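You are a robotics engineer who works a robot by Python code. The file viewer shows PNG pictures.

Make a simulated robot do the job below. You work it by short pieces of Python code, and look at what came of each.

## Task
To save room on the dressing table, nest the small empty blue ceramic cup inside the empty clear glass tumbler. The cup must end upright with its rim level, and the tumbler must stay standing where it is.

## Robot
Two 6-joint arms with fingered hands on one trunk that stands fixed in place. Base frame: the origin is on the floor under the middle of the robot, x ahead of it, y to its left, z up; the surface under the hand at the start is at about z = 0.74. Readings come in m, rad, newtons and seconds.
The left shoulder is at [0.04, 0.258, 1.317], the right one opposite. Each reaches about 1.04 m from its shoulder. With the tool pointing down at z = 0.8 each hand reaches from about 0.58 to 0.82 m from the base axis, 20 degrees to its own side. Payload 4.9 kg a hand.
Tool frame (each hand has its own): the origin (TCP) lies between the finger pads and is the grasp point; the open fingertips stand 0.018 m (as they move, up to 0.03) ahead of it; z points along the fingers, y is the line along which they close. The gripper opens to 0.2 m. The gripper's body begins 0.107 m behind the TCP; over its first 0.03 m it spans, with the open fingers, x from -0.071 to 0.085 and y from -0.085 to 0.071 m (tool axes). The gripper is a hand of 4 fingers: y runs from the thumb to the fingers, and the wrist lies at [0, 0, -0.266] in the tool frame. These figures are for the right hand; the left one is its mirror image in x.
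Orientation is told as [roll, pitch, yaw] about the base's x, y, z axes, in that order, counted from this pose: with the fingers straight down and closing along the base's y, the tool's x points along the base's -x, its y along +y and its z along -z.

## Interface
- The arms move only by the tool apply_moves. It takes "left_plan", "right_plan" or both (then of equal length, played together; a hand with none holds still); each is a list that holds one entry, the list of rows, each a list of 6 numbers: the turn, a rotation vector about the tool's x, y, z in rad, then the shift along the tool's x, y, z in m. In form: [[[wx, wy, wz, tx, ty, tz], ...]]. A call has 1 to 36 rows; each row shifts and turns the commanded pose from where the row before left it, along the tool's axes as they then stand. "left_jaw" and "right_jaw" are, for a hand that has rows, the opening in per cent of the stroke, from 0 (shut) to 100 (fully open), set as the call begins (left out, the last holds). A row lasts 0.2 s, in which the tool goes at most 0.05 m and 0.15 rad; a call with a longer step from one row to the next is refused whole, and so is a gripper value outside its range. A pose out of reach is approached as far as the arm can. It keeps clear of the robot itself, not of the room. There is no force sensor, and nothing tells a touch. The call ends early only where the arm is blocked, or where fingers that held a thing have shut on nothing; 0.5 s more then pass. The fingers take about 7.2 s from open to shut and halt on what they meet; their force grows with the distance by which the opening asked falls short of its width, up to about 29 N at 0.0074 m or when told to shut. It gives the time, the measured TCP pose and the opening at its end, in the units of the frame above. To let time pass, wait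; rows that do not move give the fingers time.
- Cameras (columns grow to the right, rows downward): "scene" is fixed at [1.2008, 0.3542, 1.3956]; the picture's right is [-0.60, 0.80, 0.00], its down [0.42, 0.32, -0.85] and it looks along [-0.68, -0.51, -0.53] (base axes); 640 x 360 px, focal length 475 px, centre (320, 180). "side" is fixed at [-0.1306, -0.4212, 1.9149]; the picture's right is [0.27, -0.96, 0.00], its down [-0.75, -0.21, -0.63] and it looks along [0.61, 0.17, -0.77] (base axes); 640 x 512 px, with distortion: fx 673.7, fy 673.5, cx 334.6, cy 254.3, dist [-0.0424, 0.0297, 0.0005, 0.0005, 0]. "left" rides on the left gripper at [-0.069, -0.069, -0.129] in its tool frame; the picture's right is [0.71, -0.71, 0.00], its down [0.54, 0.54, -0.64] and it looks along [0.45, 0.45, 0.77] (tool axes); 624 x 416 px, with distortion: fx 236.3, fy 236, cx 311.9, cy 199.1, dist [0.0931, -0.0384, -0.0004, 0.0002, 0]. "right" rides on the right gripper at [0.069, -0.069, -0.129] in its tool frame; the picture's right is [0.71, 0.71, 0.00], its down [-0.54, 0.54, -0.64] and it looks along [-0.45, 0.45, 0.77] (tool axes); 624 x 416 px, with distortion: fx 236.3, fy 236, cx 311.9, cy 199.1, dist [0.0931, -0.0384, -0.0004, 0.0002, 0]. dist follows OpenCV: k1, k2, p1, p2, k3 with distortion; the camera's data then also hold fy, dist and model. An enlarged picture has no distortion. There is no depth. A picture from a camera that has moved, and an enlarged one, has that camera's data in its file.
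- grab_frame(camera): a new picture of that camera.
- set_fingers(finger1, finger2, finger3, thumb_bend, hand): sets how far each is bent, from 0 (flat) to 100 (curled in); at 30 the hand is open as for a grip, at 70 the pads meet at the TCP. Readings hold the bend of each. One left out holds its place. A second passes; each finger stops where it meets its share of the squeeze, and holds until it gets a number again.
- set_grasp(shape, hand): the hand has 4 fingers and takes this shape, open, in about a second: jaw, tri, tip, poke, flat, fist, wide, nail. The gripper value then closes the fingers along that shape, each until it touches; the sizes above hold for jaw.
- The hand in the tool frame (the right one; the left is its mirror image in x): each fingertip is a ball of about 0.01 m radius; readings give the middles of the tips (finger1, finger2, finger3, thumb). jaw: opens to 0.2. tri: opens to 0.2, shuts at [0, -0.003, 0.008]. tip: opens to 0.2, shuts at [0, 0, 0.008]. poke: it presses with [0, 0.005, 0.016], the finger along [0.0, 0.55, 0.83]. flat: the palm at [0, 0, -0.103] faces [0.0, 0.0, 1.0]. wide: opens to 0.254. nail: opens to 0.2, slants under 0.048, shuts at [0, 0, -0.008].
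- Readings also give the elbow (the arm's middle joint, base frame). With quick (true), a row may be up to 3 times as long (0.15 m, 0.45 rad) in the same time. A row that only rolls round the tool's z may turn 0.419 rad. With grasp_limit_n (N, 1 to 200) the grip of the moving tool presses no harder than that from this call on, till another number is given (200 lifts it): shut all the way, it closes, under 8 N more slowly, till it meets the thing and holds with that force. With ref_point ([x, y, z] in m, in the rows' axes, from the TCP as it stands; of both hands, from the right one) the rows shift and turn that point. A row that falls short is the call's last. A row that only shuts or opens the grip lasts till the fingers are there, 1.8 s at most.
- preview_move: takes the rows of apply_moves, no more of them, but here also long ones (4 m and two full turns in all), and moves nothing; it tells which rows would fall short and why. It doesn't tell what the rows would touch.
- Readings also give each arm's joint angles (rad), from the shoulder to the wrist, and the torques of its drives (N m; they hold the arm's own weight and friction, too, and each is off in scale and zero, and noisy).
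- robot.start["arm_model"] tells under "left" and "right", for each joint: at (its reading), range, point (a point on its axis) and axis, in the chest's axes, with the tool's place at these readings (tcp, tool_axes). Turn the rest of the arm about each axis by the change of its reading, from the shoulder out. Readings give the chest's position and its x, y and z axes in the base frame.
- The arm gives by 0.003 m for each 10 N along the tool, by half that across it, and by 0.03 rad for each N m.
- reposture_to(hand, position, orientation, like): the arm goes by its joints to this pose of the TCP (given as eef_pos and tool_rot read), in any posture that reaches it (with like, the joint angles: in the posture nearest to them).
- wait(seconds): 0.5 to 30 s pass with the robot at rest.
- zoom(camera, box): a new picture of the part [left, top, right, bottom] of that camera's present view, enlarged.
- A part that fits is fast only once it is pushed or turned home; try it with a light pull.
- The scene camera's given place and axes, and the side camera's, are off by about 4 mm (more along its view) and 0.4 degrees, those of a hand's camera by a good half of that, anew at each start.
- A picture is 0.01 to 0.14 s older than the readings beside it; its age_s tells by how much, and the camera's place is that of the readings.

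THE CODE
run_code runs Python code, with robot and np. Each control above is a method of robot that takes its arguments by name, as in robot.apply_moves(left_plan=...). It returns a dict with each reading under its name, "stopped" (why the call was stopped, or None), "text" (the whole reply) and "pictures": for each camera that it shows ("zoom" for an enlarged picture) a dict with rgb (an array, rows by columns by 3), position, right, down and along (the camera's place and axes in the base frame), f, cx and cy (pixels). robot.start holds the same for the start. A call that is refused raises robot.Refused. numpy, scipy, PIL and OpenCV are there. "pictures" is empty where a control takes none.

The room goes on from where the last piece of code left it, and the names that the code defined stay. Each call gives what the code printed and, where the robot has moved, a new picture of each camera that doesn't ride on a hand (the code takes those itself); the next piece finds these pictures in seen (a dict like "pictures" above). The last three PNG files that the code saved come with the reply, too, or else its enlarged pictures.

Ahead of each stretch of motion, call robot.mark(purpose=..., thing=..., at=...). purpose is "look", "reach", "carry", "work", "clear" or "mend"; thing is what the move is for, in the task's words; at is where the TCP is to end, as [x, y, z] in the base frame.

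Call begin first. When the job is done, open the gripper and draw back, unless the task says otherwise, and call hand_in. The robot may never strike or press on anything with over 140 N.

Request:
begin()

```text
The code runs in /workdir/runs/start0.
time: 0.0
left_eef_pos: [0.7365, 0.2575, 0.8941]
left_tool_rot: [0.0, 0.001, 0.001]
left_width: 0.1997
left_shape: jaw
left_bend: [30.0, 30.0, 30.0, 30.0]
left_fingertips: [[-0.1101, 0.0006, 0.0079], [0.0005, 0.1095, 0.0069], [0.1106, -0.0009, 0.0074], [-0.0002, -0.1101, 0.0082]]
left_joint angles: [0.852, 0.0, 0.0, 0.963, 0.829, -2.283, 2.402]
left_joint torques: [32.89, -3.07, 0.15, 13.38, 0.42, -0.27, -0.13]
left_elbow: [0.3446, 0.2576, 1.0932]
right_eef_pos: [0.487, -0.5543, 1.0831]
right_tool_rot: [0.0, -0.001, -0.551]
right_width: 0.1999
right_shape: jaw
right_bend: [30.0, 30.0, 30.0, 30.0]
right_fingertips: [[0.1089, 0.0, 0.0081], [0.0005, 0.109, 0.008], [-0.109, 0.0002, 0.0079], [0.0003, -0.1097, 0.0077]]
right_joint angles: [-0.218, 1.981, 0.0, 1.78, -1.655, 1.513, 1.88]
right_joint torques: [13.32, 19.72, 1.03, -3.36, -0.25, 0.0, -0.07]
right_elbow: [0.1036, -0.5986, 1.4554]
chest position: [0.0001, -0.0002, 1.3173]
chest axes: [[1.0, 0.0, 0.0], [0.0, 1.0, 0.0], [0.0, 0.0, 1.0]]
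at 0 s; pictures: scene, side
```

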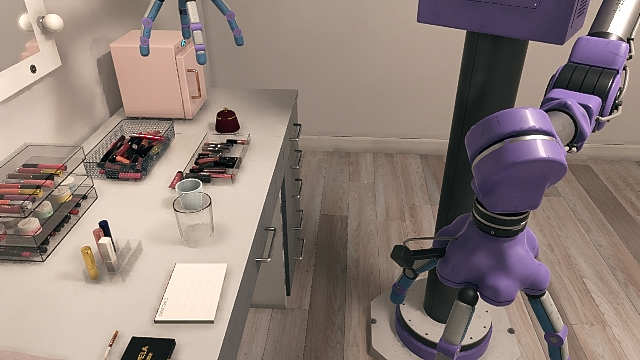

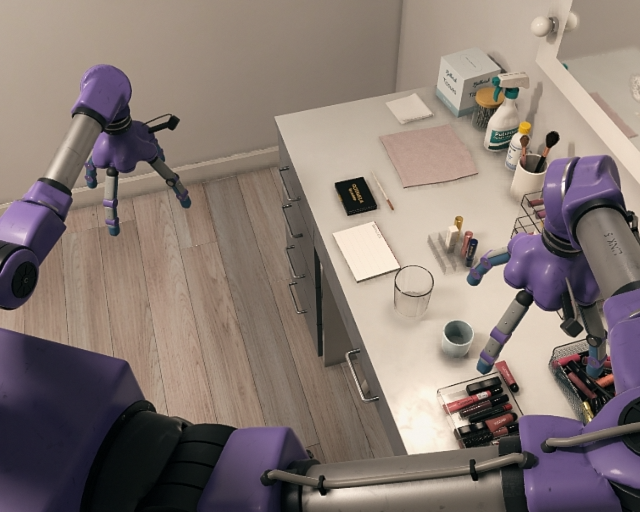

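```python
print(robot.start.keys())
for k,v in robot.start['pictures'].items():
    print(k,{a:b for a,b in v.items() if a!='rgb'})
print(robot.start['arm_model'])
z1=robot.zoom(camera='scene',box=[140,160,250,260])
z2=robot.zoom(camera='side',box=[380,250,500,370])
for z in (z1,z2):
    print(z['text']); p=z['pictures']['zoom']; print({a:b for a,b in p.items() if a!='rgb'}, p['rgb'].shape)
```

```text
dict_keys(['stopped', 'text', 'time', 'left_eef_pos', 'left_tool_rot', 'left_width', 'left_shape', 'left_bend', 'left_fingertips', 'left_joint angles', 'left_joint torques', 'left_elbow', 'right_eef_pos', 'right_tool_rot', 'right_width', 'right_shape', 'right_bend', 'right_fingertips', 'right_joint angles', 'right_joint torques', 'right_elbow', 'chest position', 'chest axes', 'pictures', 'arm_model'])
scene {'position': array([1.2008, 0.3542, 1.3956]), 'right': array([-0.6013,  0.799 ,  0.    ]), 'down': array([ 0.4216,  0.3173, -0.8495]), 'along': array([-0.6787, -0.5108, -0.5277]), 'f': 474.7, 'cx': 320.0, 'cy': 180.0, 'age_s': 0.036}
right {'position': array([ 0.3899, -0.5778,  1.2122]), 'right': array([-2.324e-01,  9.726e-01, -4.000e-04]), 'down': array([0.7444, 0.1781, 0.6435]), 'along': array([ 0.626 ,  0.1493, -0.7655]), 'f': 236.3, 'cx': 311.9, 'cy': 199.1, 'fy': 236.0, 'dist': array([ 0.0931, -0.0384, -0.0004,  0.0002,  0.    ]), 'model': 'radial', 'age_s': 0.054}
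left {'position': array([0.8074, 0.1898, 1.0221]), 'right': array([-7.069e-01, -7.073e-01,  6.000e-04]), 'down': array([-0.5417,  0.5419,  0.6425]), 'along': array([-0.4548,  0.4539, -0.7662]), 'f': 236.3, 'cx': 311.9, 'cy': 199.1, 'fy': 236.0, 'dist': array([ 0.0931, -0.0384, -0.0004,  0.0002,  0.    ]), 'model': 'radial', 'age_s': 0.023}
side {'position': array([-0.1306, -0.4212,  1.9149]), 'right': array([ 0.2673, -0.9636,  0.    ]), 'down': array([-0.7458, -0.2069, -0.6332]), 'along': array([ 0.6102,  0.1693, -0.774 ]), 'f': 673.7, 'cx': 334.6, 'cy': 254.3, 'fy': 673.5, 'dist': array([-0.0424,  0.0297,  0.0005,  0.0005,  0.    ]), 'model': 'radial', 'age_s': 0.031}
{'left': {'at': [0.85085, 0.0, 0.0, 0.96255, 0.8299, -2.28376, 2.40087], 'range': [[-1.15192, 2.96706], [-0.40143, 2.56563], [0.0, 0.0], [0.03491, 2.51327], [-2.86234, 2.86234], [-2.86234, 2.86234], [-3.00197, 3.00197]], 'point': [[0.04, 0.1817, 0.0], [0.04, 0.2581, 0.0], [0.1242, 0.2581, -0.0738], [0.3422, 0.2581, -0.2214], [0.4736, 0.2581, -0.2226], [0.7362, 0.2581, -0.1576], [0.7362, 0.2581, -0.2126]], 'axis': [[0.0, -1.0, 0.0], [0.6593, 0.0, 0.7519], [0.0, 0.0, 0.0], [0.0, -1.0, 0.0], [-0.9707, 0.0, -0.2403], [-0.6391, -0.5844, 0.5], [0.0, -0.0002, 1.0]], 'slides': [False, False, False, False, False, False, False], 'tcp': [0.7362, 0.2581, -0.4233], 'tool_axes': [[-1.0, 0.0, 0.0], [0.0, 1.0, 0.0002], [0.0, 0.0002, -1.0]]}, 'right': {'at': [-0.21886, 1.98008, 0.0, 1.78006, -1.65405, 1.51355, 1.88007], 'range': [[-1.15192, 2.96706], [-0.40143, 2.56563], [0.0, 0.0], [0.03491, 2.51327], [-2.86234, 2.86234], [-2.86234, 2.86234], [-3.00197, 3.00197]], 'point': [[0.04, -0.1817, 0.0], [0.04, -0.2581, 0.0], [0.0497, -0.3608, 0.0435], [0.1042, -0.6004, 0.1379], [0.2329, -0.6056, 0.1115], [0.4864, -0.5541, 0.0323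], [0.4864, -0.5541, -0.0227]], 'axis': [[0.0, -1.0, 0.0], [-0.9762, 0.0, 0.2171], [0.0, 0.0, 0.0], [0.1991, 0.398, 0.8955], [0.9369, 0.1905, -0.293], [0.2064, 0.841, -0.5002], [0.0001, 0.0, -1.0]], 'slides': [False, False, False, False, False, False, False], 'tcp': [0.4864, -0.5541, -0.2335], 'tool_axes': [[-0.8526, 0.5226, -0.0001], [0.5226, 0.8526, 0.0], [0.0001, 0.0, -1.0]]}}
3.60 times; it has an f, cx and cy of its own
{'position': array([1.2008, 0.3542, 1.3956]), 'right': array([-0.6013,  0.799 ,  0.    ]), 'down': array([ 0.4216,  0.3173, -0.8495]), 'along': array([-0.6787, -0.5108, -0.5277]), 'f': 1709.0, 'cx': 770.0, 'cy': 72.0, 'age_s': 0.036} (360, 640, 3)
4.25 times; it has an f, cx and cy of its own
{'position': array([-0.1306, -0.4212,  1.9149]), 'right': array([ 0.2673, -0.9636,  0.    ]), 'down': array([-0.7458, -0.2069, -0.6332]), 'along': array([ 0.6102,  0.1693, -0.774 ]), 'f': 2864.0, 'cx': -129.4, 'cy': 18.4, 'age_s': 0.031} (512, 640, 3)
at 0 s; pictures: 002_zoom.png, 003_zoom.png
```

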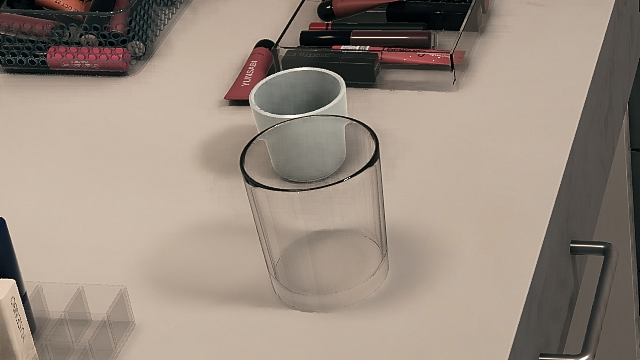

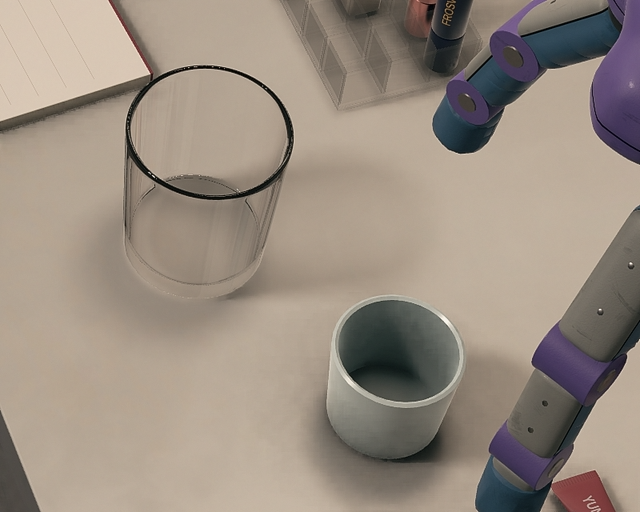

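```python
from PIL import Image
import cv2
P={}
def Z(name,cam,box,save=True):
    z=robot.zoom(camera=cam,box=box); p=z['pictures']['zoom']; P[name]=p
    if save: Image.fromarray(p['rgb']).save(name+'.png')
    print(name,z['text'],p['f'],p['cx'],p['cy'],p['rgb'].shape)
    return p
P['sc0']=z1['pictures']['zoom'];P['sd0']=z2['pictures']['zoom']
g=robot.grab_frame(camera='right'); Image.fromarray(g['pictures']['right']['rgb']).save('r0.png'); P['r0']=g['pictures']['right']
g=robot.grab_frame(camera='left'); Image.fromarray(g['pictures']['left']['rgb']).save('l0.png'); P['l0']=g['pictures']['left']
```

```text
at 0 s; pictures: r0.png, l0.png
```

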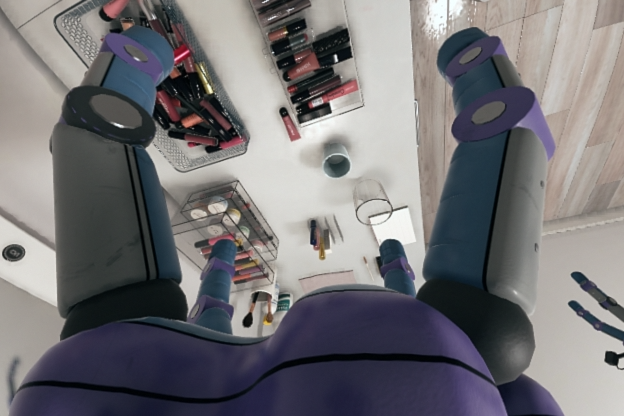

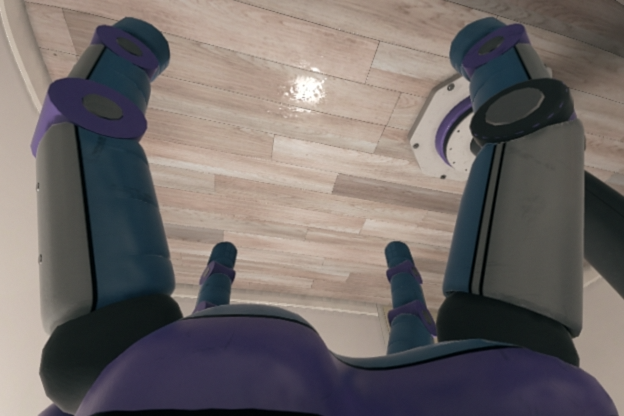

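```python
Z('sc_cup','scene',[136,162,242,222])
Z('sd_cup','side',[405,295,511,380])
Z('r_both','right',[290,130,440,230])
```

```text
sc_cup 6.00 times; it has an f, cx and cy of its own 2848.4 1106.0 108.0 (360, 640, 3)
sd_cup 6.00 times; it has an f, cx and cy of its own 4039.2 -421.9 -244.3 (512, 640, 3)
r_both 4.16 times; it has an f, cx and cy of its own 983.0 97.1 285.3 (414, 624, 3)
at 0 s; pictures: sc_cup.png, sd_cup.png, r_both.png
```

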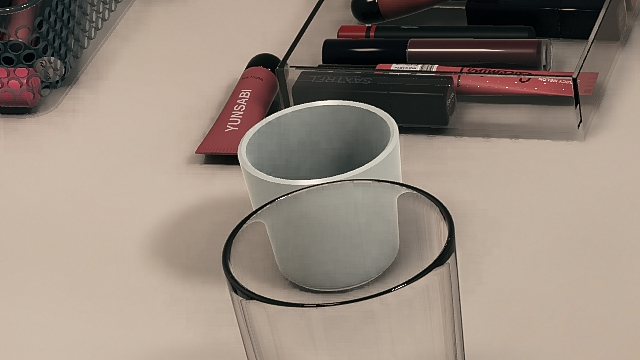

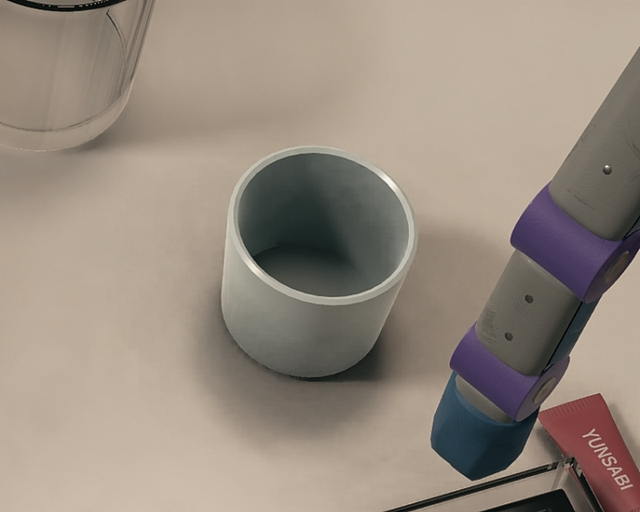

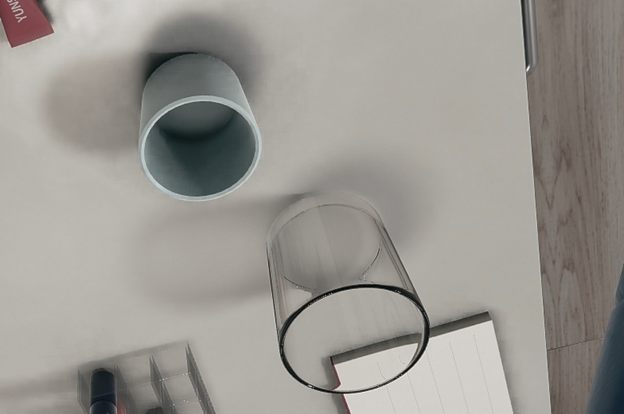

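```python
Z('sc_t','scene',[142,190,248,250])
Z('sd_t','side',[360,250,466,335])
Z('r_cup','right',[286,126,390,195])
```

```text
sc_t 6.00 times; it has an f, cx and cy of its own 2848.4 1070.0 -60.0 (360, 640, 3)
sd_t 6.01 times; it has an f, cx and cy of its own 4047.3 -152.0 26.0 (512, 640, 3)
r_cup 6.05 times; it has an f, cx and cy of its own 1429.1 156.3 438.2 (414, 624, 3)
at 0 s; pictures: sc_t.png, sd_t.png, r_cup.png
```

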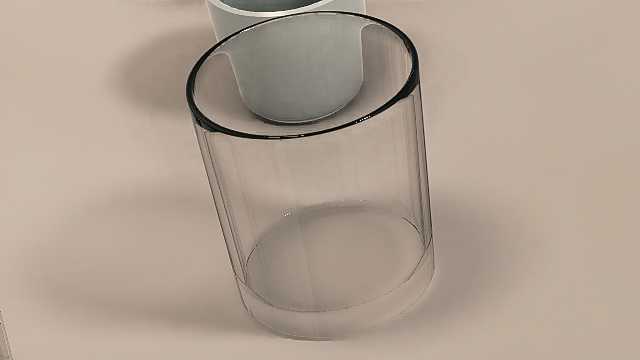

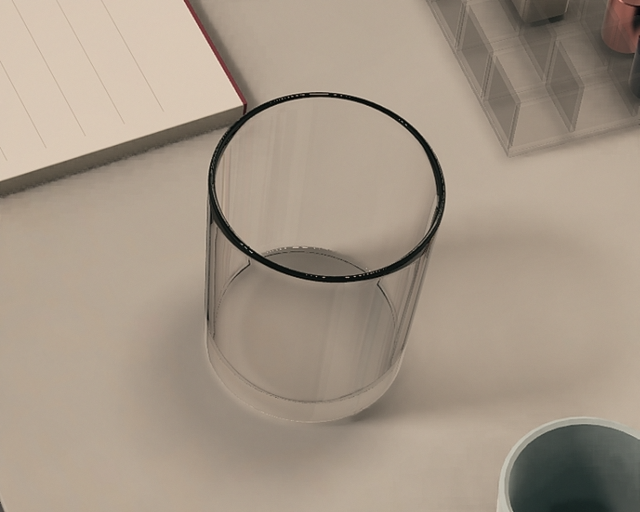

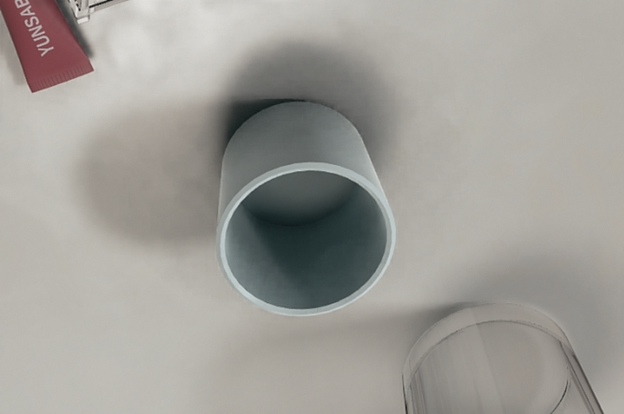

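```python
from scipy.optimize import least_squares
from scipy.spatial.transform import Rotation as Rot
def proj(p,X):
    X=np.atleast_2d(X)-p['position']
    x=X@p['right']/(X@p['along']); y=X@p['down']/(X@p['along'])
    if 'dist' in p:
        k1,k2,p1,p2,k3=p['dist']; r2=x*x+y*y; d=1+k1*r2+k2*r2*r2+k3*r2**3
        x,y=x*d+2*p1*x*y+p2*(r2+2*x*x), y*d+p1*(r2+2*y*y)+2*p2*x*y
    return np.c_[p['f']*x+p['cx'],p.get('fy',p['f'])*y+p['cy']]
def ray(p,u,v):
    d=p['along']+p['right']*(u-p['cx'])/p['f']+p['down']*(v-p['cy'])/p.get('fy',p['f'])
    return d/np.linalg.norm(d)
def onz(p,u,v,z):
    d=ray(p,u,v); return p['position']+d*(z-p['position'][2])/d[2]
def tri(obs):
    A=np.zeros((3,3));b=np.zeros(3)
    for n,u,v in obs:
        p=P[n];d=ray(p,u,v);M=np.eye(3)-np.outer(d,d);A+=M;b+=M@p['position']
    X=np.linalg.solve(A,b)
    return X,[np.linalg.norm(np.cross(X-P[n]['position'],ray(P[n],u,v))) for n,u,v in obs]
def fitc(pts):
    A=np.c_[2*pts[:,0],2*pts[:,1],np.ones(len(pts))]; s=np.linalg.lstsq(A,(pts[:,:2]**2).sum(1),rcond=None)[0]
    r=np.sqrt(s[2]+s[0]**2+s[1]**2); return s[0],s[1],r,np.std(np.hypot(pts[:,0]-s[0],pts[:,1]-s[1]))
cup={'sc_cup':[(238,154),(399,131),(325,100),(310,185),(260,122),(375,169),(380,109),(256,176)],
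'sd_cup':[(228,215),(418,234),(313,146),(333,305),(255,163),(390,285),(385,173),(255,274)],
'r_cup':[(217,243),(396,234),(305,162),(305,316),(243,186),(368,294),(240,292),(370,185)]}
tum={'sc_t':[(187,96),(419,62),(320,11),(285,140),(230,33),(380,113),(385,22),(215,130)],
'sd_t':[(208,183),(446,195),(320,92),(335,282),(240,117),(410,259),(400,115),(240,248)],
'r_both':[(279,340),(430,330),(362,284),(350,394),(305,304),(412,367),(410,295),(298,379)]}
for nm,o in (('cup',cup),('tum',tum)):
    for z in np.arange(0.77,0.87,0.01):
        print(nm,round(z,3),[np.round(fitc(np.array([onz(P[n],u,v,z) for u,v in pts])),4).tolist() for n,pts in o.items()])
```

```text
cup 0.77 [[0.6102, -0.4919, 0.0324, 0.0006], [0.6435, -0.4647, 0.0313, 0.0002], [0.6487, -0.4603, 0.0325, 0.0006]]
cup 0.78 [[0.6197, -0.4784, 0.0319, 0.0006], [0.6367, -0.4643, 0.0311, 0.0002], [0.6428, -0.4629, 0.0318, 0.0006]]
cup 0.79 [[0.6291, -0.4649, 0.0313, 0.0006], [0.63, -0.4639, 0.0308, 0.0002], [0.637, -0.4656, 0.031, 0.0006]]
cup 0.8 [[0.6386, -0.4514, 0.0308, 0.0006], [0.6232, -0.4635, 0.0305, 0.0002], [0.6311, -0.4682, 0.0303, 0.0006]]
cup 0.81 [[0.648, -0.4378, 0.0303, 0.0006], [0.6165, -0.4632, 0.0302, 0.0002], [0.6253, -0.4709, 0.0296, 0.0006]]
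cup 0.82 [[0.6574, -0.4243, 0.0298, 0.0006], [0.6097, -0.4628, 0.03, 0.0002], [0.6194, -0.4736, 0.0288, 0.0005]]
cup 0.83 [[0.6669, -0.4108, 0.0293, 0.0006], [0.6029, -0.4624, 0.0297, 0.0002], [0.6136, -0.4762, 0.0281, 0.0005]]
cup 0.84 [[0.6763, -0.3973, 0.0288, 0.0006], [0.5962, -0.462, 0.0294, 0.0002], [0.6077, -0.4789, 0.0274, 0.0005]]
cup 0.85 [[0.6858, -0.3837, 0.0282, 0.0005], [0.5894, -0.4616, 0.0291, 0.0002], [0.6019, -0.4815, 0.0266, 0.0005]]
cup 0.86 [[0.6952, -0.3702, 0.0277, 0.0005], [0.5826, -0.4613, 0.0289, 0.0002], [0.596, -0.4842, 0.0259, 0.0005]]
tum 0.77 [[0.6531, -0.43, 0.0442, 0.0005], [0.7472, -0.3536, 0.0422, 0.0002], [0.7585, -0.3268, 0.0461, 0.0006]]
tum 0.78 [[0.6618, -0.4174, 0.0435, 0.0005], [0.7395, -0.3541, 0.0418, 0.0002], [0.7502, -0.3324, 0.0451, 0.0006]]
tum 0.79 [[0.6706, -0.4049, 0.0428, 0.0005], [0.7319, -0.3547, 0.0414, 0.0002], [0.7418, -0.3381, 0.044, 0.0006]]
tum 0.8 [[0.6793, -0.3924, 0.0421, 0.0004], [0.7242, -0.3553, 0.0411, 0.0002], [0.7335, -0.3438, 0.043, 0.0006]]
tum 0.81 [[0.6881, -0.3798, 0.0414, 0.0004], [0.7165, -0.3559, 0.0407, 0.0002], [0.7252, -0.3495, 0.0419, 0.0006]]
tum 0.82 [[0.6968, -0.3673, 0.0406, 0.0004], [0.7089, -0.3565, 0.0403, 0.0002], [0.7168, -0.3551, 0.0409, 0.0005]]
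tum 0.83 [[0.7056, -0.3548, 0.0399, 0.0004], [0.7012, -0.3571, 0.0399, 0.0002], [0.7085, -0.3608, 0.0398, 0.0005]]
tum 0.84 [[0.7143, -0.3422, 0.0392, 0.0004], [0.6935, -0.3577, 0.0396, 0.0002], [0.7002, -0.3665, 0.0388, 0.0005]]
tum 0.85 [[0.7231, -0.3297, 0.0385, 0.0004], [0.6859, -0.3583, 0.0392, 0.0002], [0.6918, -0.3722, 0.0378, 0.0005]]
tum 0.86 [[0.7319, -0.3172, 0.0378, 0.0004], [0.6782, -0.3589, 0.0388, 0.0002], [0.6835, -0.3778, 0.0367, 0.0005]]
at 0 s; pictures: none, as the robot has not moved
```

```python
Z('sc_rh','scene',[120,0,260,79])
Z('sd_rh','side',[455,225,640,385])
Z('sd_lh','side',[70,110,220,245])
for n,pts in {'sd_cup':[(232,335),(262,366),(300,377),(340,372),(370,350)],'r_cup':[(228,145),(255,113),(295,101),(330,107),(355,130)],'sc_cup':[(280,275),(300,287),(330,290),(365,282),(390,262)]}.items():
    for z in (0.73,0.735,0.74,0.745): print(n,z,np.round(fitc(np.array([onz(P[n],u,v,z) for u,v in pts])),4))
for n,pts in {'sd_t':[(209,362),(240,402),(300,421),(360,412),(398,375)],'sc_t':[(245,312),(275,333),(325,340),(385,326),(430,285)],'r_both':[(266,240),(285,205),(325,190),(360,194),(381,215)]}.items():
    for z in (0.73,0.735,0.74,0.745): print(n,z,np.round(fitc(np.array([onz(P[n],u,v,z) for u,v in pts])),4))
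for n,pts in {'sd_t':[(216,345),(245,383),(305,401),(360,390),(394,355)],'sc_t':[(247,283),(275,305),(325,311),(385,293),(420,258)]}.items():
    for z in (0.74,0.745,0.75,0.755): print('floor',n,z,np.round(fitc(np.array([onz(P[n],u,v,z) for u,v in pts])),4))
print(tri([('sd_cup',537,413),('r_cup',93,69),('sc_cup',243,154)]))
print(tri([('sd_cup',601,393),('r_cup',32,92),('sc_cup',195,153)]))
```

```text
sc_rh 4.56 times; it has an f, cx and cy of its own 2163.3 912.4 820.3 (360, 640, 3)
sd_rh 3.17 times; it has an f, cx and cy of its own 2137.8 -359.7 93.8 (512, 640, 3)
sd_lh 3.76 times; it has an f, cx and cy of its own 2531.4 1036.8 547.0 (512, 640, 3)
sd_cup 0.73 [ 6.342e-01 -4.646e-01  2.660e-02  2.000e-04]
sd_cup 0.735 [ 6.310e-01 -4.644e-01  2.640e-02  2.000e-04]
sd_cup 0.74 [ 6.278e-01 -4.642e-01  2.630e-02  2.000e-04]
sd_cup 0.745 [ 6.245e-01 -4.641e-01  2.620e-02  2.000e-04]
r_cup 0.73 [ 6.400e-01 -4.646e-01  2.640e-02  1.000e-04]
r_cup 0.735 [ 6.374e-01 -4.658e-01  2.620e-02  1.000e-04]
r_cup 0.74 [ 6.348e-01 -4.670e-01  2.590e-02  1.000e-04]
r_cup 0.745 [ 6.322e-01 -4.682e-01  2.560e-02  1.000e-04]
sc_cup 0.73 [ 6.262e-01 -4.719e-01  2.320e-02  2.000e-04]
sc_cup 0.735 [ 6.305e-01 -4.657e-01  2.300e-02  2.000e-04]
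sc_cup 0.74 [ 6.348e-01 -4.595e-01  2.290e-02  2.000e-04]
sc_cup 0.745 [ 6.391e-01 -4.533e-01  2.270e-02  2.000e-04]
sd_t 0.73 [ 7.085e-01 -3.565e-01  3.590e-02  4.000e-04]
sd_t 0.735 [ 7.050e-01 -3.568e-01  3.570e-02  3.000e-04]
sd_t 0.74 [ 7.014e-01 -3.571e-01  3.560e-02  3.000e-04]
sd_t 0.745 [ 6.979e-01 -3.574e-01  3.540e-02  3.000e-04]
sc_t 0.73 [ 6.991e-01 -3.638e-01  3.520e-02  2.000e-04]
sc_t 0.735 [ 7.029e-01 -3.584e-01  3.490e-02  2.000e-04]
sc_t 0.74 [ 7.067e-01 -3.530e-01  3.470e-02  2.000e-04]
sc_t 0.745 [ 7.104e-01 -3.476e-01  3.440e-02  2.000e-04]
r_both 0.73 [ 7.140e-01 -3.568e-01  3.590e-02  3.000e-04]
r_both 0.735 [ 7.106e-01 -3.591e-01  3.550e-02  3.000e-04]
r_both 0.74 [ 7.073e-01 -3.614e-01  3.510e-02  3.000e-04]
r_both 0.745 [ 7.039e-01 -3.636e-01  3.480e-02  3.000e-04]
floor sd_t 0.74 [ 7.077e-01 -3.561e-01  3.330e-02  3.000e-04]
floor sd_t 0.745 [ 7.042e-01 -3.564e-01  3.320e-02  3.000e-04]
floor sd_t 0.75 [ 7.006e-01 -3.566e-01  3.300e-02  3.000e-04]
floor sd_t 0.755 [ 6.970e-01 -3.569e-01  3.290e-02  3.000e-04]
floor sc_t 0.74 [ 6.984e-01 -3.652e-01  3.230e-02  1.000e-04]
floor sc_t 0.745 [ 7.022e-01 -3.597e-01  3.210e-02  1.000e-04]
floor sc_t 0.75 [ 7.061e-01 -3.542e-01  3.190e-02  1.000e-04]
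floor sc_t 0.755 [ 7.099e-01 -3.487e-01  3.160e-02  1.000e-04]
(array([ 0.61075179, -0.54678223,  0.74266625]), [np.float64(0.0028475860141498285), np.float64(0.002712386718583617), np.float64(0.0004903991355869738)])
(array([ 0.6232363 , -0.5655534 ,  0.74300214]), [np.float64(0.00218934990860896), np.float64(0.0037278941365917508), np.float64(0.001732459565617139)])
at 0 s; pictures: sc_rh.png, sd_rh.png, sd_lh.png
```

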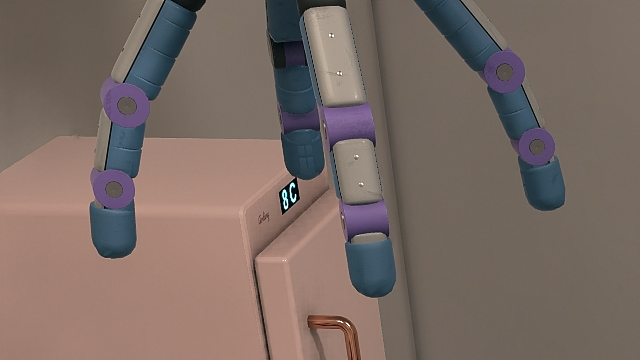

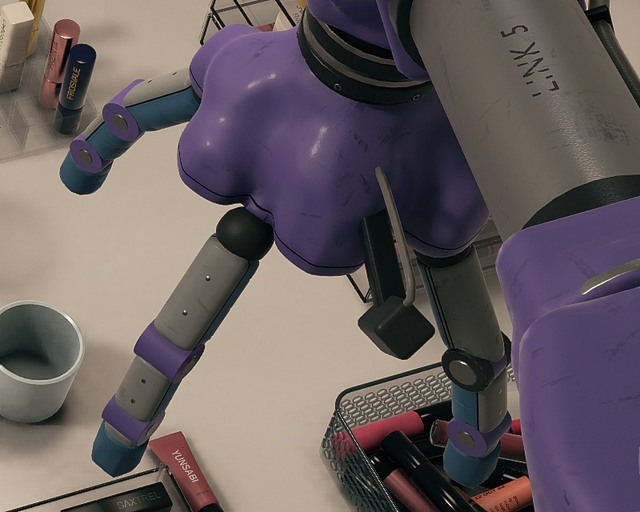

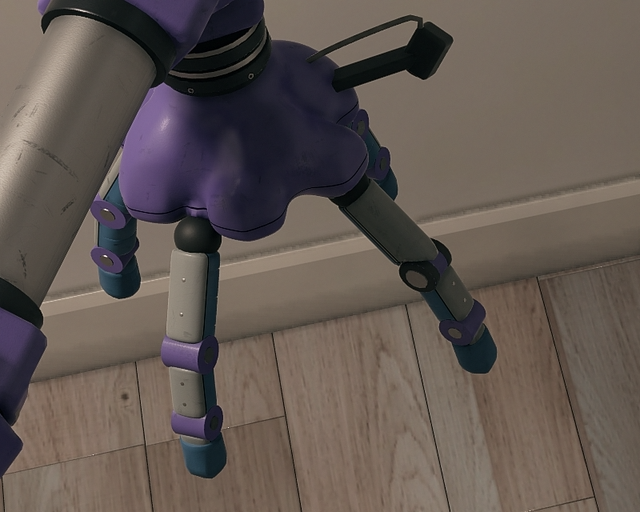

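```python
R0=np.diag([-1.,1,-1])
def Rt(rpy): return Rot.from_euler('xyz',rpy).as_matrix()@R0
S=robot.start
R=Rt(S['right_tool_rot']);T=np.array(S['right_eef_pos'])
print(R.T)
for f in S['right_fingertips']:
    print(f,proj(P['sc_rh'],T+R@np.array(f)),proj(P['sd_rh'],T+R@np.array(f)),proj(P['r0'],T+R@np.array(f)))
def onplane(p,u,v,R,T,ax,off):
    o=R.T@(p['position']-T);d=R.T@ray(p,u,v); return o+d*(off-o[ax])/d[ax]
print('cam in tool',R.T@(P['sc_rh']['position']-T))
for uv,off in [((126,105),.011),((113,189),.01),((113,236),0),((113,257),0),((176,0),0),((505,72),.011),((537,146),.01),((544,190),0),((545,209),0),((440,0),0)]:
    print(uv,np.round(onplane(P['sc_rh'],*uv,R,T,1,off),4))
Z('sc_lh','scene',[380,225,620,360])
Z('sc_f','scene',[100,0,206,60])
Z('r_f','right',[400,10,580,170])
```

```text
[[-8.52000983e-01  5.23539230e-01 -9.99999833e-04]
 [ 5.23539492e-01  8.52001409e-01  5.42101086e-20]
 [ 8.52001267e-04 -5.23539405e-04 -9.99999500e-01]]
[0.1089, 0.0, 0.0081] [[545.43821749 185.76054154]] [[117.20100088 442.58584717]] [[472.01589253  52.69408044]]
[0.0005, 0.109, 0.008] [[374.8674754  267.72960476]] [[ 83.69628036 169.16219606]] [[397.20787836 250.57464998]]
[-0.109, 0.0002, 0.0079] [[117.64550455 229.36375257]] [[398.85261374 177.15402423]] [[227.9852311  251.00942504]]
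[0.0003, -0.1097, 0.0077] [[307.84026703 153.64980441]] [[465.35220776 454.53683575]] [[151.44559221  50.98645242]]
cam in tool [-0.13283541  1.14774577 -0.31236732]
(126, 105) [-0.0945  0.011  -0.054 ]
(113, 189) [-0.1078  0.01   -0.0146]
(113, 236) [-0.1118  0.      0.011 ]
(113, 257) [-0.1137  0.      0.0215]
(176, 0) [-0.0625  0.     -0.0982]
(505, 72) [ 0.0909  0.011  -0.0543]
(537, 146) [ 0.1042  0.01   -0.0156]
(544, 190) [0.1079 0.     0.0103]
(545, 209) [0.1075 0.     0.0204]
(440, 0) [ 0.0638  0.     -0.0893]
sc_lh 2.67 times; it has an f, cx and cy of its own 1265.9 -160.0 -120.0 (360, 640, 3)
sc_f 6.00 times; it has an f, cx and cy of its own 2848.4 1322.0 1080.0 (360, 640, 3)
r_f 2.70 times; it has an f, cx and cy of its own 637.6 -147.2 488.0 (414, 624, 3)
at 0 s; pictures: sc_lh.png, sc_f.png, r_f.png
```

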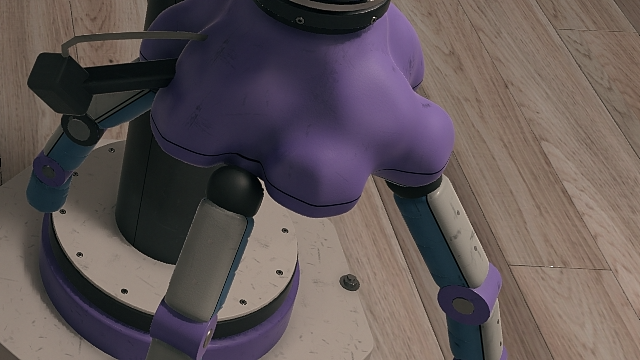

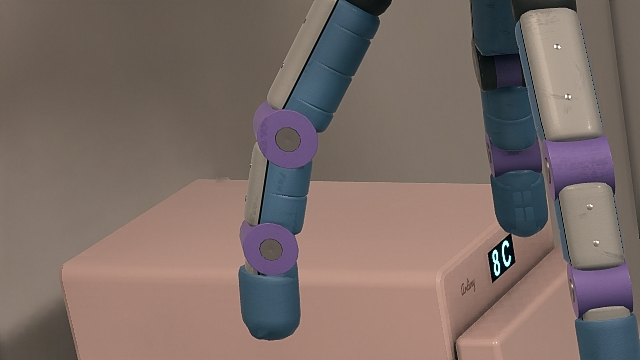

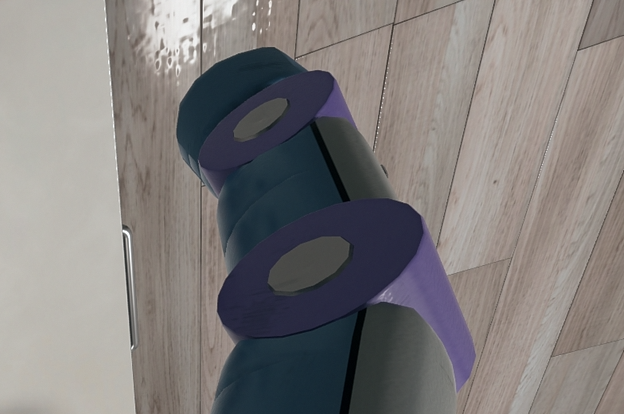

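```python
def topview(p,z,x0=0.40,x1=0.92,y0=-0.72,y1=-0.16,s=0.001):
    xs=np.arange(x1,x0,-s);ys=np.arange(y1,y0,-s)
    X,Y=np.meshgrid(xs,ys,indexing='ij')
    uv=proj(p,np.c_[X.ravel(),Y.ravel(),np.full(X.size,z)]).astype(np.float32)
    im=cv2.remap(p['rgb'],uv[:,0].reshape(X.shape),uv[:,1].reshape(X.shape),cv2.INTER_CUBIC)
    for x in np.arange(0.4,0.92,0.1):
        r=int((x1-x)/s);cv2.line(im,(0,r),(im.shape[1],r),(0,255,0),1);cv2.putText(im,'%.1f'%x,(0,r-2),0,0.4,(255,255,0))
    for y in np.arange(-0.7,-0.16,0.1):
        c=int((y1-y)/s);cv2.line(im,(c,0),(c,im.shape[0]),(0,255,0),1);cv2.putText(im,'%.1f'%y,(c,12),0,0.4,(255,255,0))
    return im
Image.fromarray(np.hstack([topview(S['pictures']['side'],0.735),topview(P['r0'],0.735)])).save('top.png')
Z('sc_tray','scene',[150,120,290,200]);Z('sd_tray','side',[425,350,545,446])
```

```text
sc_tray 4.50 times; it has an f, cx and cy of its own 2136.3 770.0 270.0 (360, 640, 3)
sd_tray 5.28 times; it has an f, cx and cy of its own 3554.2 -477.1 -505.8 (512, 640, 3)
at 0 s; pictures: top.png, sc_tray.png, sd_tray.png
```

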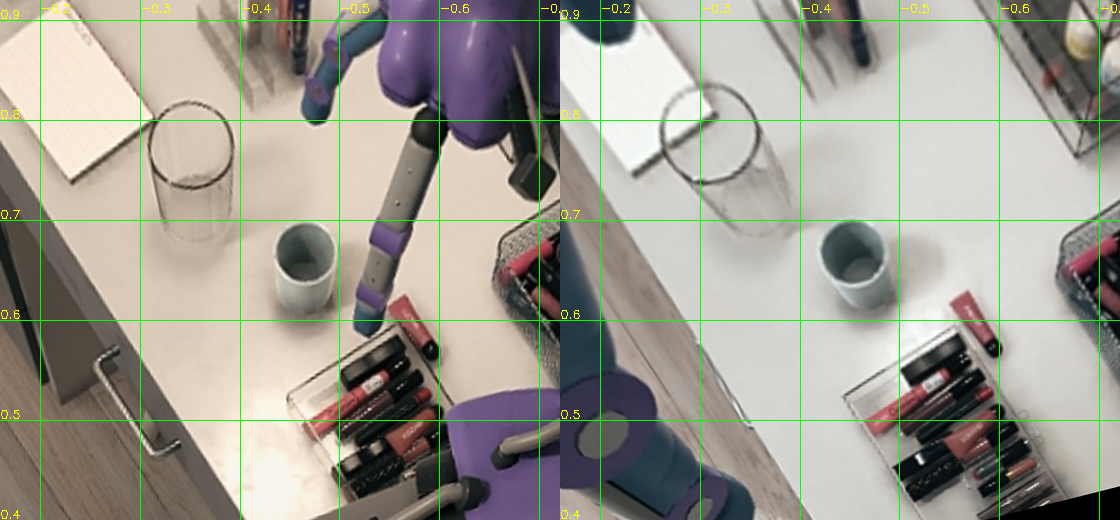

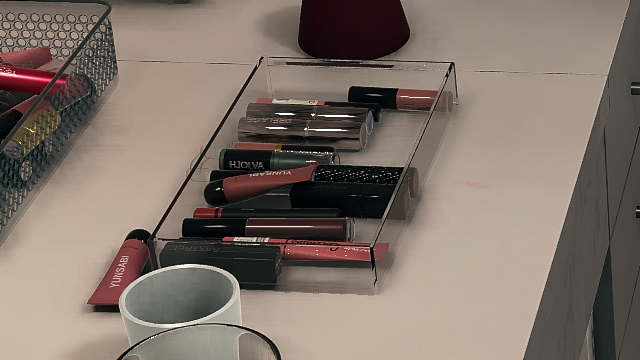

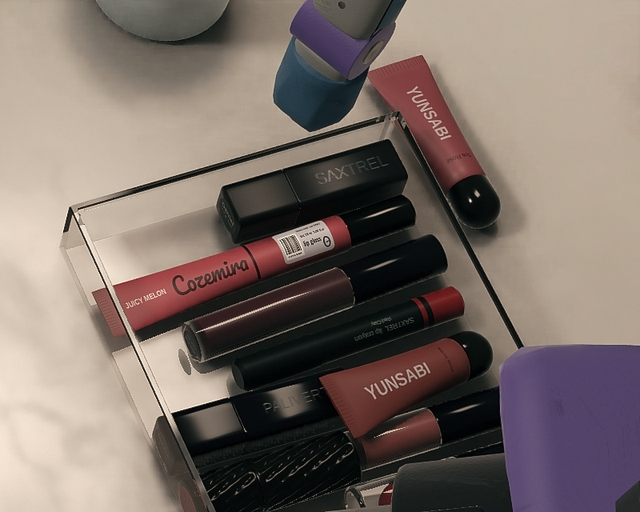

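```python
print('tray',tri([('sc_tray',374,243),('sd_tray',70,207)]),tri([('sc_tray',148,238),('sd_tray',401,112)]))
L=np.array([0.066,0.041,0.025]);B=np.array([0.055,-0.1105])
a_open=np.radians([35,19,9]);a_shut=np.radians([-12.5,-25,-33.5])
def chain(b):
    a=a_open+(a_shut-a_open)*(b-30)/40
    return np.vstack([B,B+np.cumsum(np.c_[L*np.sin(a),L*np.cos(a)],0)])
print(chain(30),chain(70),chain(55)[-1])
from scipy.optimize import brentq,minimize
sph=np.array([[np.cos(t)*np.cos(p),np.sin(t)*np.cos(p),np.sin(p)] for t in np.linspace(0,2*np.pi,24,endpoint=False) for p in np.linspace(-1.4,1.4,15)])
def fpts(b,d,kn=True):
    c=chain(b);d=np.array(d,float);C=np.outer(c[:,0],d)+np.outer(c[:,1],[0,0,1]);out=[]
    for i,r in ((2,0.010),(1,0.010)):
        for t in np.linspace(0,1,26): out.append(C[i]+(C[i+1]-C[i])*t+r*sph)
    if kn:
        s=np.cross(d,[0,0,1]);th=np.linspace(0,2*np.pi,40)
        for sg in(-1,1): out.append(C[2]+sg*0.0102*s+0.0098*(np.outer(np.cos(th),d)+np.outer(np.sin(th),[0,0,1])))
    return np.vstack(out),C
def encl(p):
    (x,y),r=cv2.minEnclosingCircle((p[:,:2]*1000).astype(np.float32));return np.array([x,y])/1000,r/1000
def ev(db,tilt,dep,kn,az=45):
    u=np.array([np.cos(np.radians(az)),np.sin(np.radians(az)),0]);Rr=Rot.from_rotvec(np.cross([0,0,1],u)*np.radians(tilt)).as_matrix()
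    def g(b):
        p1,C1=fpts(b-db,[1,0,0],kn);p2,C2=fpts(b+db,[0,1,0],kn);p=np.vstack([p1,p2])@Rr.T;t1=Rr@C1[-1];t2=Rr@C2[-1]
        zr=min(t1[2],t2[2])-dep;return p,zr,t1,t2
    f=lambda b:(lambda p,zr,*_:encl(p[p[:,2]>zr])[1]-0.028)(*g(b))
    b=brentq(f,58,68);p,zr,t1,t2=g(b);c0,_=encl(p[p[:,2]>zr]);c1,r1=encl(p[p[:,2]>zr-0.026])
    q=p[p[:,2]>zr-0.026];idle=max((Rr@np.array(v))[2] for v in([-.11,0,.008],[0,-.11,.008]))+0.01-zr
    return 'b %.1f renc %.4f off %.4f rconc %.4f dz %.4f idle_below_rim %.3f'%(b,r1,np.linalg.norm(c1-c0),np.hypot(*(q[:,:2]-c0).T).max(),t1[2]-t2[2],idle)
for kn in (False,True):
  for db,az in((0,45),(3,70)):
    for tilt in(0,10,20):
        for dep in(0.003,0.009): print(kn,db,tilt,dep,ev(db,tilt,dep,kn,az))
```

```text
tray (array([ 0.50754713, -0.44769055,  0.76976758]), [np.float64(0.0005375971759549202), np.float64(0.0005375971759549739)]) (array([ 0.5790247 , -0.55741474,  0.76774884]), [np.float64(0.0004266577056747771), np.float64(0.0004266577056748231)])
[[ 0.055      -0.1105    ]
 [ 0.09285604 -0.05643597]
 [ 0.10620434 -0.0176697 ]
 [ 0.1101152   0.00702251]] [[ 0.055      -0.1105    ]
 [ 0.04071499 -0.04606446]
 [ 0.02338764 -0.00890584]
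 [ 0.00958921  0.0119413 ]] [0.04750696 0.01960086]
False 0 0 0.003 b 64.5 renc 0.0364 off 0.0078 rconc 0.0375 dz 0.0000 idle_below_rim 0.005
False 0 0 0.009 b 65.9 renc 0.0362 off 0.0082 rconc 0.0375 dz 0.0000 idle_below_rim 0.012
False 0 10 0.003 b 64.5 renc 0.0362 off 0.0036 rconc 0.0363 dz 0.0000 idle_below_rim 0.021
False 0 10 0.009 b 65.7 renc 0.0359 off 0.0021 rconc 0.0362 dz 0.0000 idle_below_rim 0.028
False 0 20 0.003 b 64.5 renc 0.0360 off 0.0023 rconc 0.0361 dz -0.0000 idle_below_rim 0.038
False 0 20 0.009 b 65.7 renc 0.0359 off 0.0023 rconc 0.0360 dz -0.0000 idle_below_rim 0.044
False 3 0 0.003 b 65.5 renc 0.0359 off 0.0081 rconc 0.0371 dz 0.0040 idle_below_rim 0.008
False 3 0 0.009 b 67.0 renc 0.0357 off 0.0088 rconc 0.0375 dz 0.0044 idle_below_rim 0.015
False 3 10 0.003 b 65.5 renc 0.0357 off 0.0047 rconc 0.0375 dz 0.0044 idle_below_rim 0.028
False 3 10 0.009 b 66.9 renc 0.0355 off 0.0049 rconc 0.0371 dz 0.0045 idle_below_rim 0.035
False 3 20 0.003 b 65.6 renc 0.0356 off 0.0025 rconc 0.0381 dz 0.0047 idle_below_rim 0.048
False 3 20 0.009 b 66.8 renc 0.0356 off 0.0026 rconc 0.0382 dz 0.0044 idle_below_rim 0.054
True 0 0 0.003 b 64.5 renc 0.0388 off 0.0056 rconc 0.0392 dz 0.0000 idle_below_rim 0.005
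True 0 0 0.009 b 65.9 renc 0.0367 off 0.0035 rconc 0.0375 dz 0.0000 idle_below_rim 0.012
True 0 10 0.003 b 64.5 renc 0.0388 off 0.0021 rconc 0.0389 dz 0.0000 idle_below_rim 0.021
True 0 10 0.009 b 65.7 renc 0.0370 off 0.0027 rconc 0.0371 dz 0.0000 idle_below_rim 0.028
True 0 20 0.003 b 64.5 renc 0.0388 off 0.0006 rconc 0.0388 dz -0.0000 idle_below_rim 0.038
True 0 20 0.009 b 65.7 renc 0.0370 off 0.0001 rconc 0.0370 dz -0.0000 idle_below_rim 0.044
True 3 0 0.003 b 65.5 renc 0.0375 off 0.0050 rconc 0.0384 dz 0.0040 idle_below_rim 0.008
True 3 0 0.009 b 67.7 renc 0.0350 off 0.0108 rconc 0.0386 dz 0.0046 idle_below_rim 0.016
True 3 10 0.003 b 65.5 renc 0.0374 off 0.0034 rconc 0.0376 dz 0.0044 idle_below_rim 0.028
True 3 10 0.009 b 67.9 renc 0.0349 off 0.0060 rconc 0.0363 dz 0.0045 idle_below_rim 0.035
True 3 20 0.003 b 65.6 renc 0.0374 off 0.0011 rconc 0.0381 dz 0.0047 idle_below_rim 0.048
Traceback (most recent call last):
  File "code9", line 32, in <module>
    for dep in(0.003,0.009): print(kn,db,tilt,dep,ev(db,tilt,dep,kn,az))
                                                  ~~^^^^^^^^^^^^^^^^^^^
  File "code9", line 26, in ev
    b=brentq(f,58,68);p,zr,t1,t2=g(b);c0,_=encl(p[p[:,2]>zr]);c1,r1=encl(p[p[:,2]>zr-0.026])
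ValueError: f(a) and f(b) must have different signs
at 0 s; pictures: none, as the robot has not moved
```

```python
from scipy.spatial.transform import Slerp
yaw=-0.2;tilt=np.radians(15)
ud=np.array([np.cos(yaw+np.pi/4),np.sin(yaw+np.pi/4),0]);vd=np.cross([0,0,1],ud)
RG=Rot.from_rotvec(-vd*tilt).as_matrix()@Rt([0,0,yaw])
print('tool z',RG[:,2],'u',ud,RG@np.array([-1,1,0])/2**.5)
CUP=np.array([0.631,-0.465,0.791]);TUM=np.array([0.7035,-0.3575,0.828])
G=np.array([-0.0126,0.0126,0.003])
def rows_from(poses):
    return [list(map(float,np.r_[Rot.from_matrix(Ra.T@Rb).as_rotvec(),Ra.T@(pb-pa)])) for (Ra,pa),(Rb,pb) in zip(poses[:-1],poses[1:])]
def bez(pts,t):
    pts=[np.array(p,float) for p in pts]
    while len(pts)>1: pts=[a+(b-a)*t for a,b in zip(pts[:-1],pts[1:])]
    return pts[0]
def path(Ra,Rb,curve,n):
    C=np.array(curve);s=np.r_[0,np.cumsum(np.linalg.norm(np.diff(C,axis=0),axis=1))];s/=s[-1]
    sl=Slerp([0,1],Rot.from_matrix([Ra,Rb]));out=[]
    for t in np.linspace(0,1,n+1):
        e=min(1,0.5-0.5*np.cos(np.pi*t));out.append((sl(e).as_matrix(),np.array([np.interp(e,s,C[:,i]) for i in range(3)])))
    return out
def bc(pts): return [bez(pts,t) for t in np.linspace(0,1,60)]
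def pose(r): return Rt(r['right_tool_rot']),np.array(r['right_eef_pos'])
def show(r): print({k:v for k,v in r.items() if k.startswith('right') or k in('time','stopped')})
hover=CUP+[0,0,0.045]-RG@G
ps=path(R,RG,bc([T,hover+[0,0,0.13],hover]),14);rows1=rows_from(ps)
print(hover,np.abs(np.array(rows1)).max(0))
more=[ps[-1],(RG,CUP-RG@G),(RG,CUP+[0,0,0.115]-RG@G),(RG,TUM+[0,0,0.075]-RG@G),(RG,TUM+[0,0,-0.026]-RG@G)]
print(robot.preview_move(right_plan=[rows1+rows_from(more)])['text'])
```

```text
tool z [ 0.21572364  0.14300562 -0.96592583] u [0.83349215 0.55253129 0.        ] [0.8050916  0.53370424 0.25881905]
[ 0.61600683 -0.47493914  0.83428586] [0.02401789 0.01665987 0.03881571 0.01021172 0.01664714 0.03072301]
right hand would fall short: row 15, 17, 18 (row 15: joint 1, 2 at its end (1 is at the shoulder); short by 0.033 m and 0.0 rad; another posture of the arm reaches the last pose)
right fingertips at the last pose, as now bent (base frame): [[0.584, -0.343, 0.773], [0.708, -0.26, 0.813], [0.794, -0.389, 0.813], [0.669, -0.472, 0.773]]
at 0 s; pictures: scene, side
```

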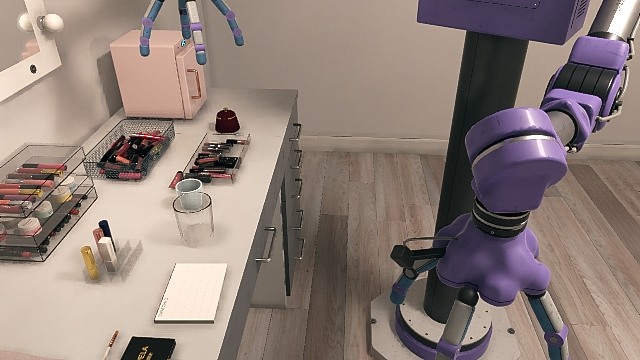

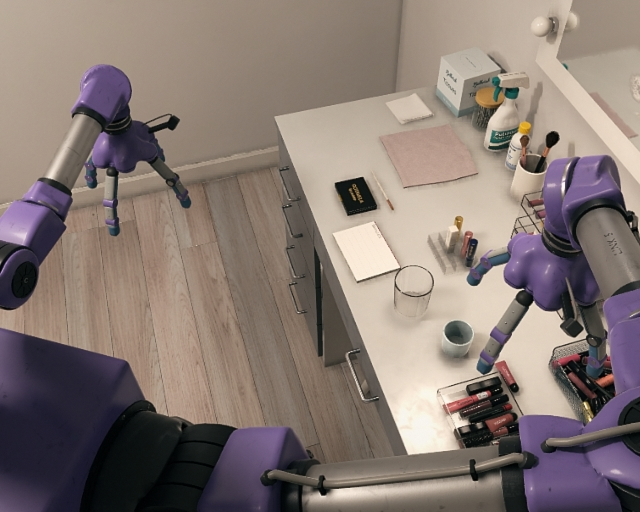

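```python
AM=S['arm_model']['right'];CH=np.array([0,0,1.3173])
q0=np.array(AM['at']);rng=np.array(AM['range']);PT=np.array(AM['point']);AX=np.array(AM['axis']);J=[0,1,3,4,5,6]
def fk(q,full=False):
    Rr=np.eye(3);t=np.zeros(3);pts=[]
    for i in J:
        pts.append(Rr@PT[i]+t+CH)
        Ri=Rot.from_rotvec(AX[i]/np.linalg.norm(AX[i])*(q[i]-q0[i])).as_matrix();t=t+Rr@(PT[i]-Ri@PT[i]);Rr=Rr@Ri
    o=(Rr@np.array(AM['tool_axes']).T,Rr@np.array(AM['tcp'])+t+CH)
    return o+(np.array(pts),) if full else o
def ik(Rg,pg,qs):
    def f(x):
        q=np.zeros(7);q[J]=x;Rr,p=fk(q);return np.r_[p-pg,0.3*Rot.from_matrix(Rg.T@Rr).as_rotvec()]
    s=least_squares(f,np.clip(np.array(qs)[J],rng[J,0]+1e-4,rng[J,1]-1e-4),bounds=(rng[J,0],rng[J,1]),max_nfev=60);q=np.zeros(7);q[J]=s.x;return q,np.linalg.norm(s.fun)
def allik(Rg,pg,n=30):
    out=[];rs=np.random.RandomState(0)
    for k in range(n):
        q,e=ik(Rg,pg,rs.uniform(rng[:,0],rng[:,1]))
        if e<1e-4 and not any(np.abs(q-o).max()<0.02 for o in out): out.append(q)
    return out
np.set_printoptions(precision=4,suppress=True,linewidth=160)
q=q0.copy()
for Rr,p in ps+more[1:2]:
    q,e=ik(Rr,p,q);print(p,q,round(e,4),fk(q,True)[2][2])
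for Rr,p in more[1:]:
    print('at',p)
    for q in allik(Rr,p): print('   ',q,fk(q,True)[2][2])
```

```text
[ 0.487  -0.5543  1.0831] [-0.2226  1.9829  0.      1.7789 -1.6502  1.5079  1.8824] 0.0 [ 0.1049 -0.6     1.4559]
[ 0.4895 -0.5527  1.0808] [-0.2385  1.9983  0.      1.7766 -1.6263  1.4812  1.8856] 0.0 [ 0.1084 -0.5976  1.46  ]
[ 0.4969 -0.5482  1.0738] [-0.2834  2.0412  0.      1.7694 -1.56    1.4071  1.8919] 0.0 [ 0.1187 -0.5907  1.4706]
[ 0.5086 -0.541   1.0622] [-0.3507  2.1031  0.      1.7569 -1.4625  1.2993  1.8944] 0.0 [ 0.1358 -0.5796  1.484 ]
[ 0.5237 -0.5317  1.0462] [-0.4331  2.1753  0.      1.7383 -1.3444  1.1727  1.886 ] 0.0 [ 0.1587 -0.5651  1.4961]
[ 0.541  -0.5211  1.026 ] [-0.525   2.2503  0.      1.7133 -1.2128  1.0397  1.8613] 0.0 [ 0.1859 -0.5483  1.5038]
[ 0.559  -0.51    1.0021] [-0.6217  2.3223  0.      1.682  -1.0716  0.91    1.8164] 0.0 [ 0.215  -0.5307  1.5054]
[ 0.5762 -0.4994  0.9753] [-0.7194  2.3866  0.      1.6454 -0.9233  0.7907  1.7491] 0.0 [ 0.2437 -0.5138  1.5002]
[ 0.591  -0.4903  0.9466] [-0.8145  2.44    0.      1.6056 -0.7699  0.6865  1.6592] 0.0 [ 0.2698 -0.4989  1.4891]
[ 0.6024 -0.4833  0.9177] [-0.9033  2.4808  0.      1.5653 -0.6145  0.6007  1.5492] 0.0 [ 0.2917 -0.4871  1.474 ]
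[ 0.6099 -0.4787  0.8905] [-0.9821  2.5095  0.      1.5277 -0.4628  0.5345  1.4259] 0.0 [ 0.3086 -0.4785  1.4573]
[ 0.6139 -0.4762  0.8671] [-1.0472  2.5277  0.      1.4956 -0.3241  0.4876  1.302 ] 0.0 [ 0.3205 -0.473   1.4415]
[ 0.6156 -0.4752  0.8492] [-1.0957  2.5382  0.      1.4712 -0.2115  0.4581  1.1948] 0.0 [ 0.3282 -0.4698  1.4288]
[ 0.616  -0.475   0.8381] [-1.1257  2.5433  0.      1.456  -0.1379  0.4425  1.122 ] 0.0 [ 0.3324 -0.4682  1.4205]
[ 0.616  -0.4749  0.8343] [-1.1358  2.5449  0.      1.4508 -0.1123  0.4377  1.0963] 0.0 [ 0.3337 -0.4677  1.4177]
[ 0.616  -0.4749  0.7893] [-1.1519  2.5305  0.      1.5062 -0.0652  0.3222  1.0932] 0.031 [ 0.3325 -0.4721  1.4117]
at [ 0.616  -0.4749  0.7893]
    [ 0.2979  0.5546  0.      1.3714  1.2637 -1.8058 -0.9068] [ 0.1644 -0.4546  1.0237]
at [ 0.616  -0.4749  0.9043]
    [ 0.3626  0.6576  0.      1.5428  1.5112 -2.0895 -0.6436] [ 0.1754 -0.4862  1.0528]
    [-0.9479  2.4843  0.      1.5431 -0.4208  0.525   1.3107] [ 0.299  -0.486   1.4631]
at [ 0.6885 -0.3674  0.9013]
    [0.5511 0.3195 0.     1.4104 2.8255 2.1869 0.9933] [ 0.2534 -0.3754  1.0327]
    [ 0.5511  0.3198  0.      1.4105  1.2215 -2.187  -0.611 ] [ 0.2534 -0.3755  1.0327]
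at [ 0.6885 -0.3674  0.8003]
    [ 0.4865  0.2833  0.      1.2561  1.016  -1.8781 -0.8464] [ 0.2364 -0.3625  1.0159]
at 0 s; pictures: none, as the robot has not moved
```

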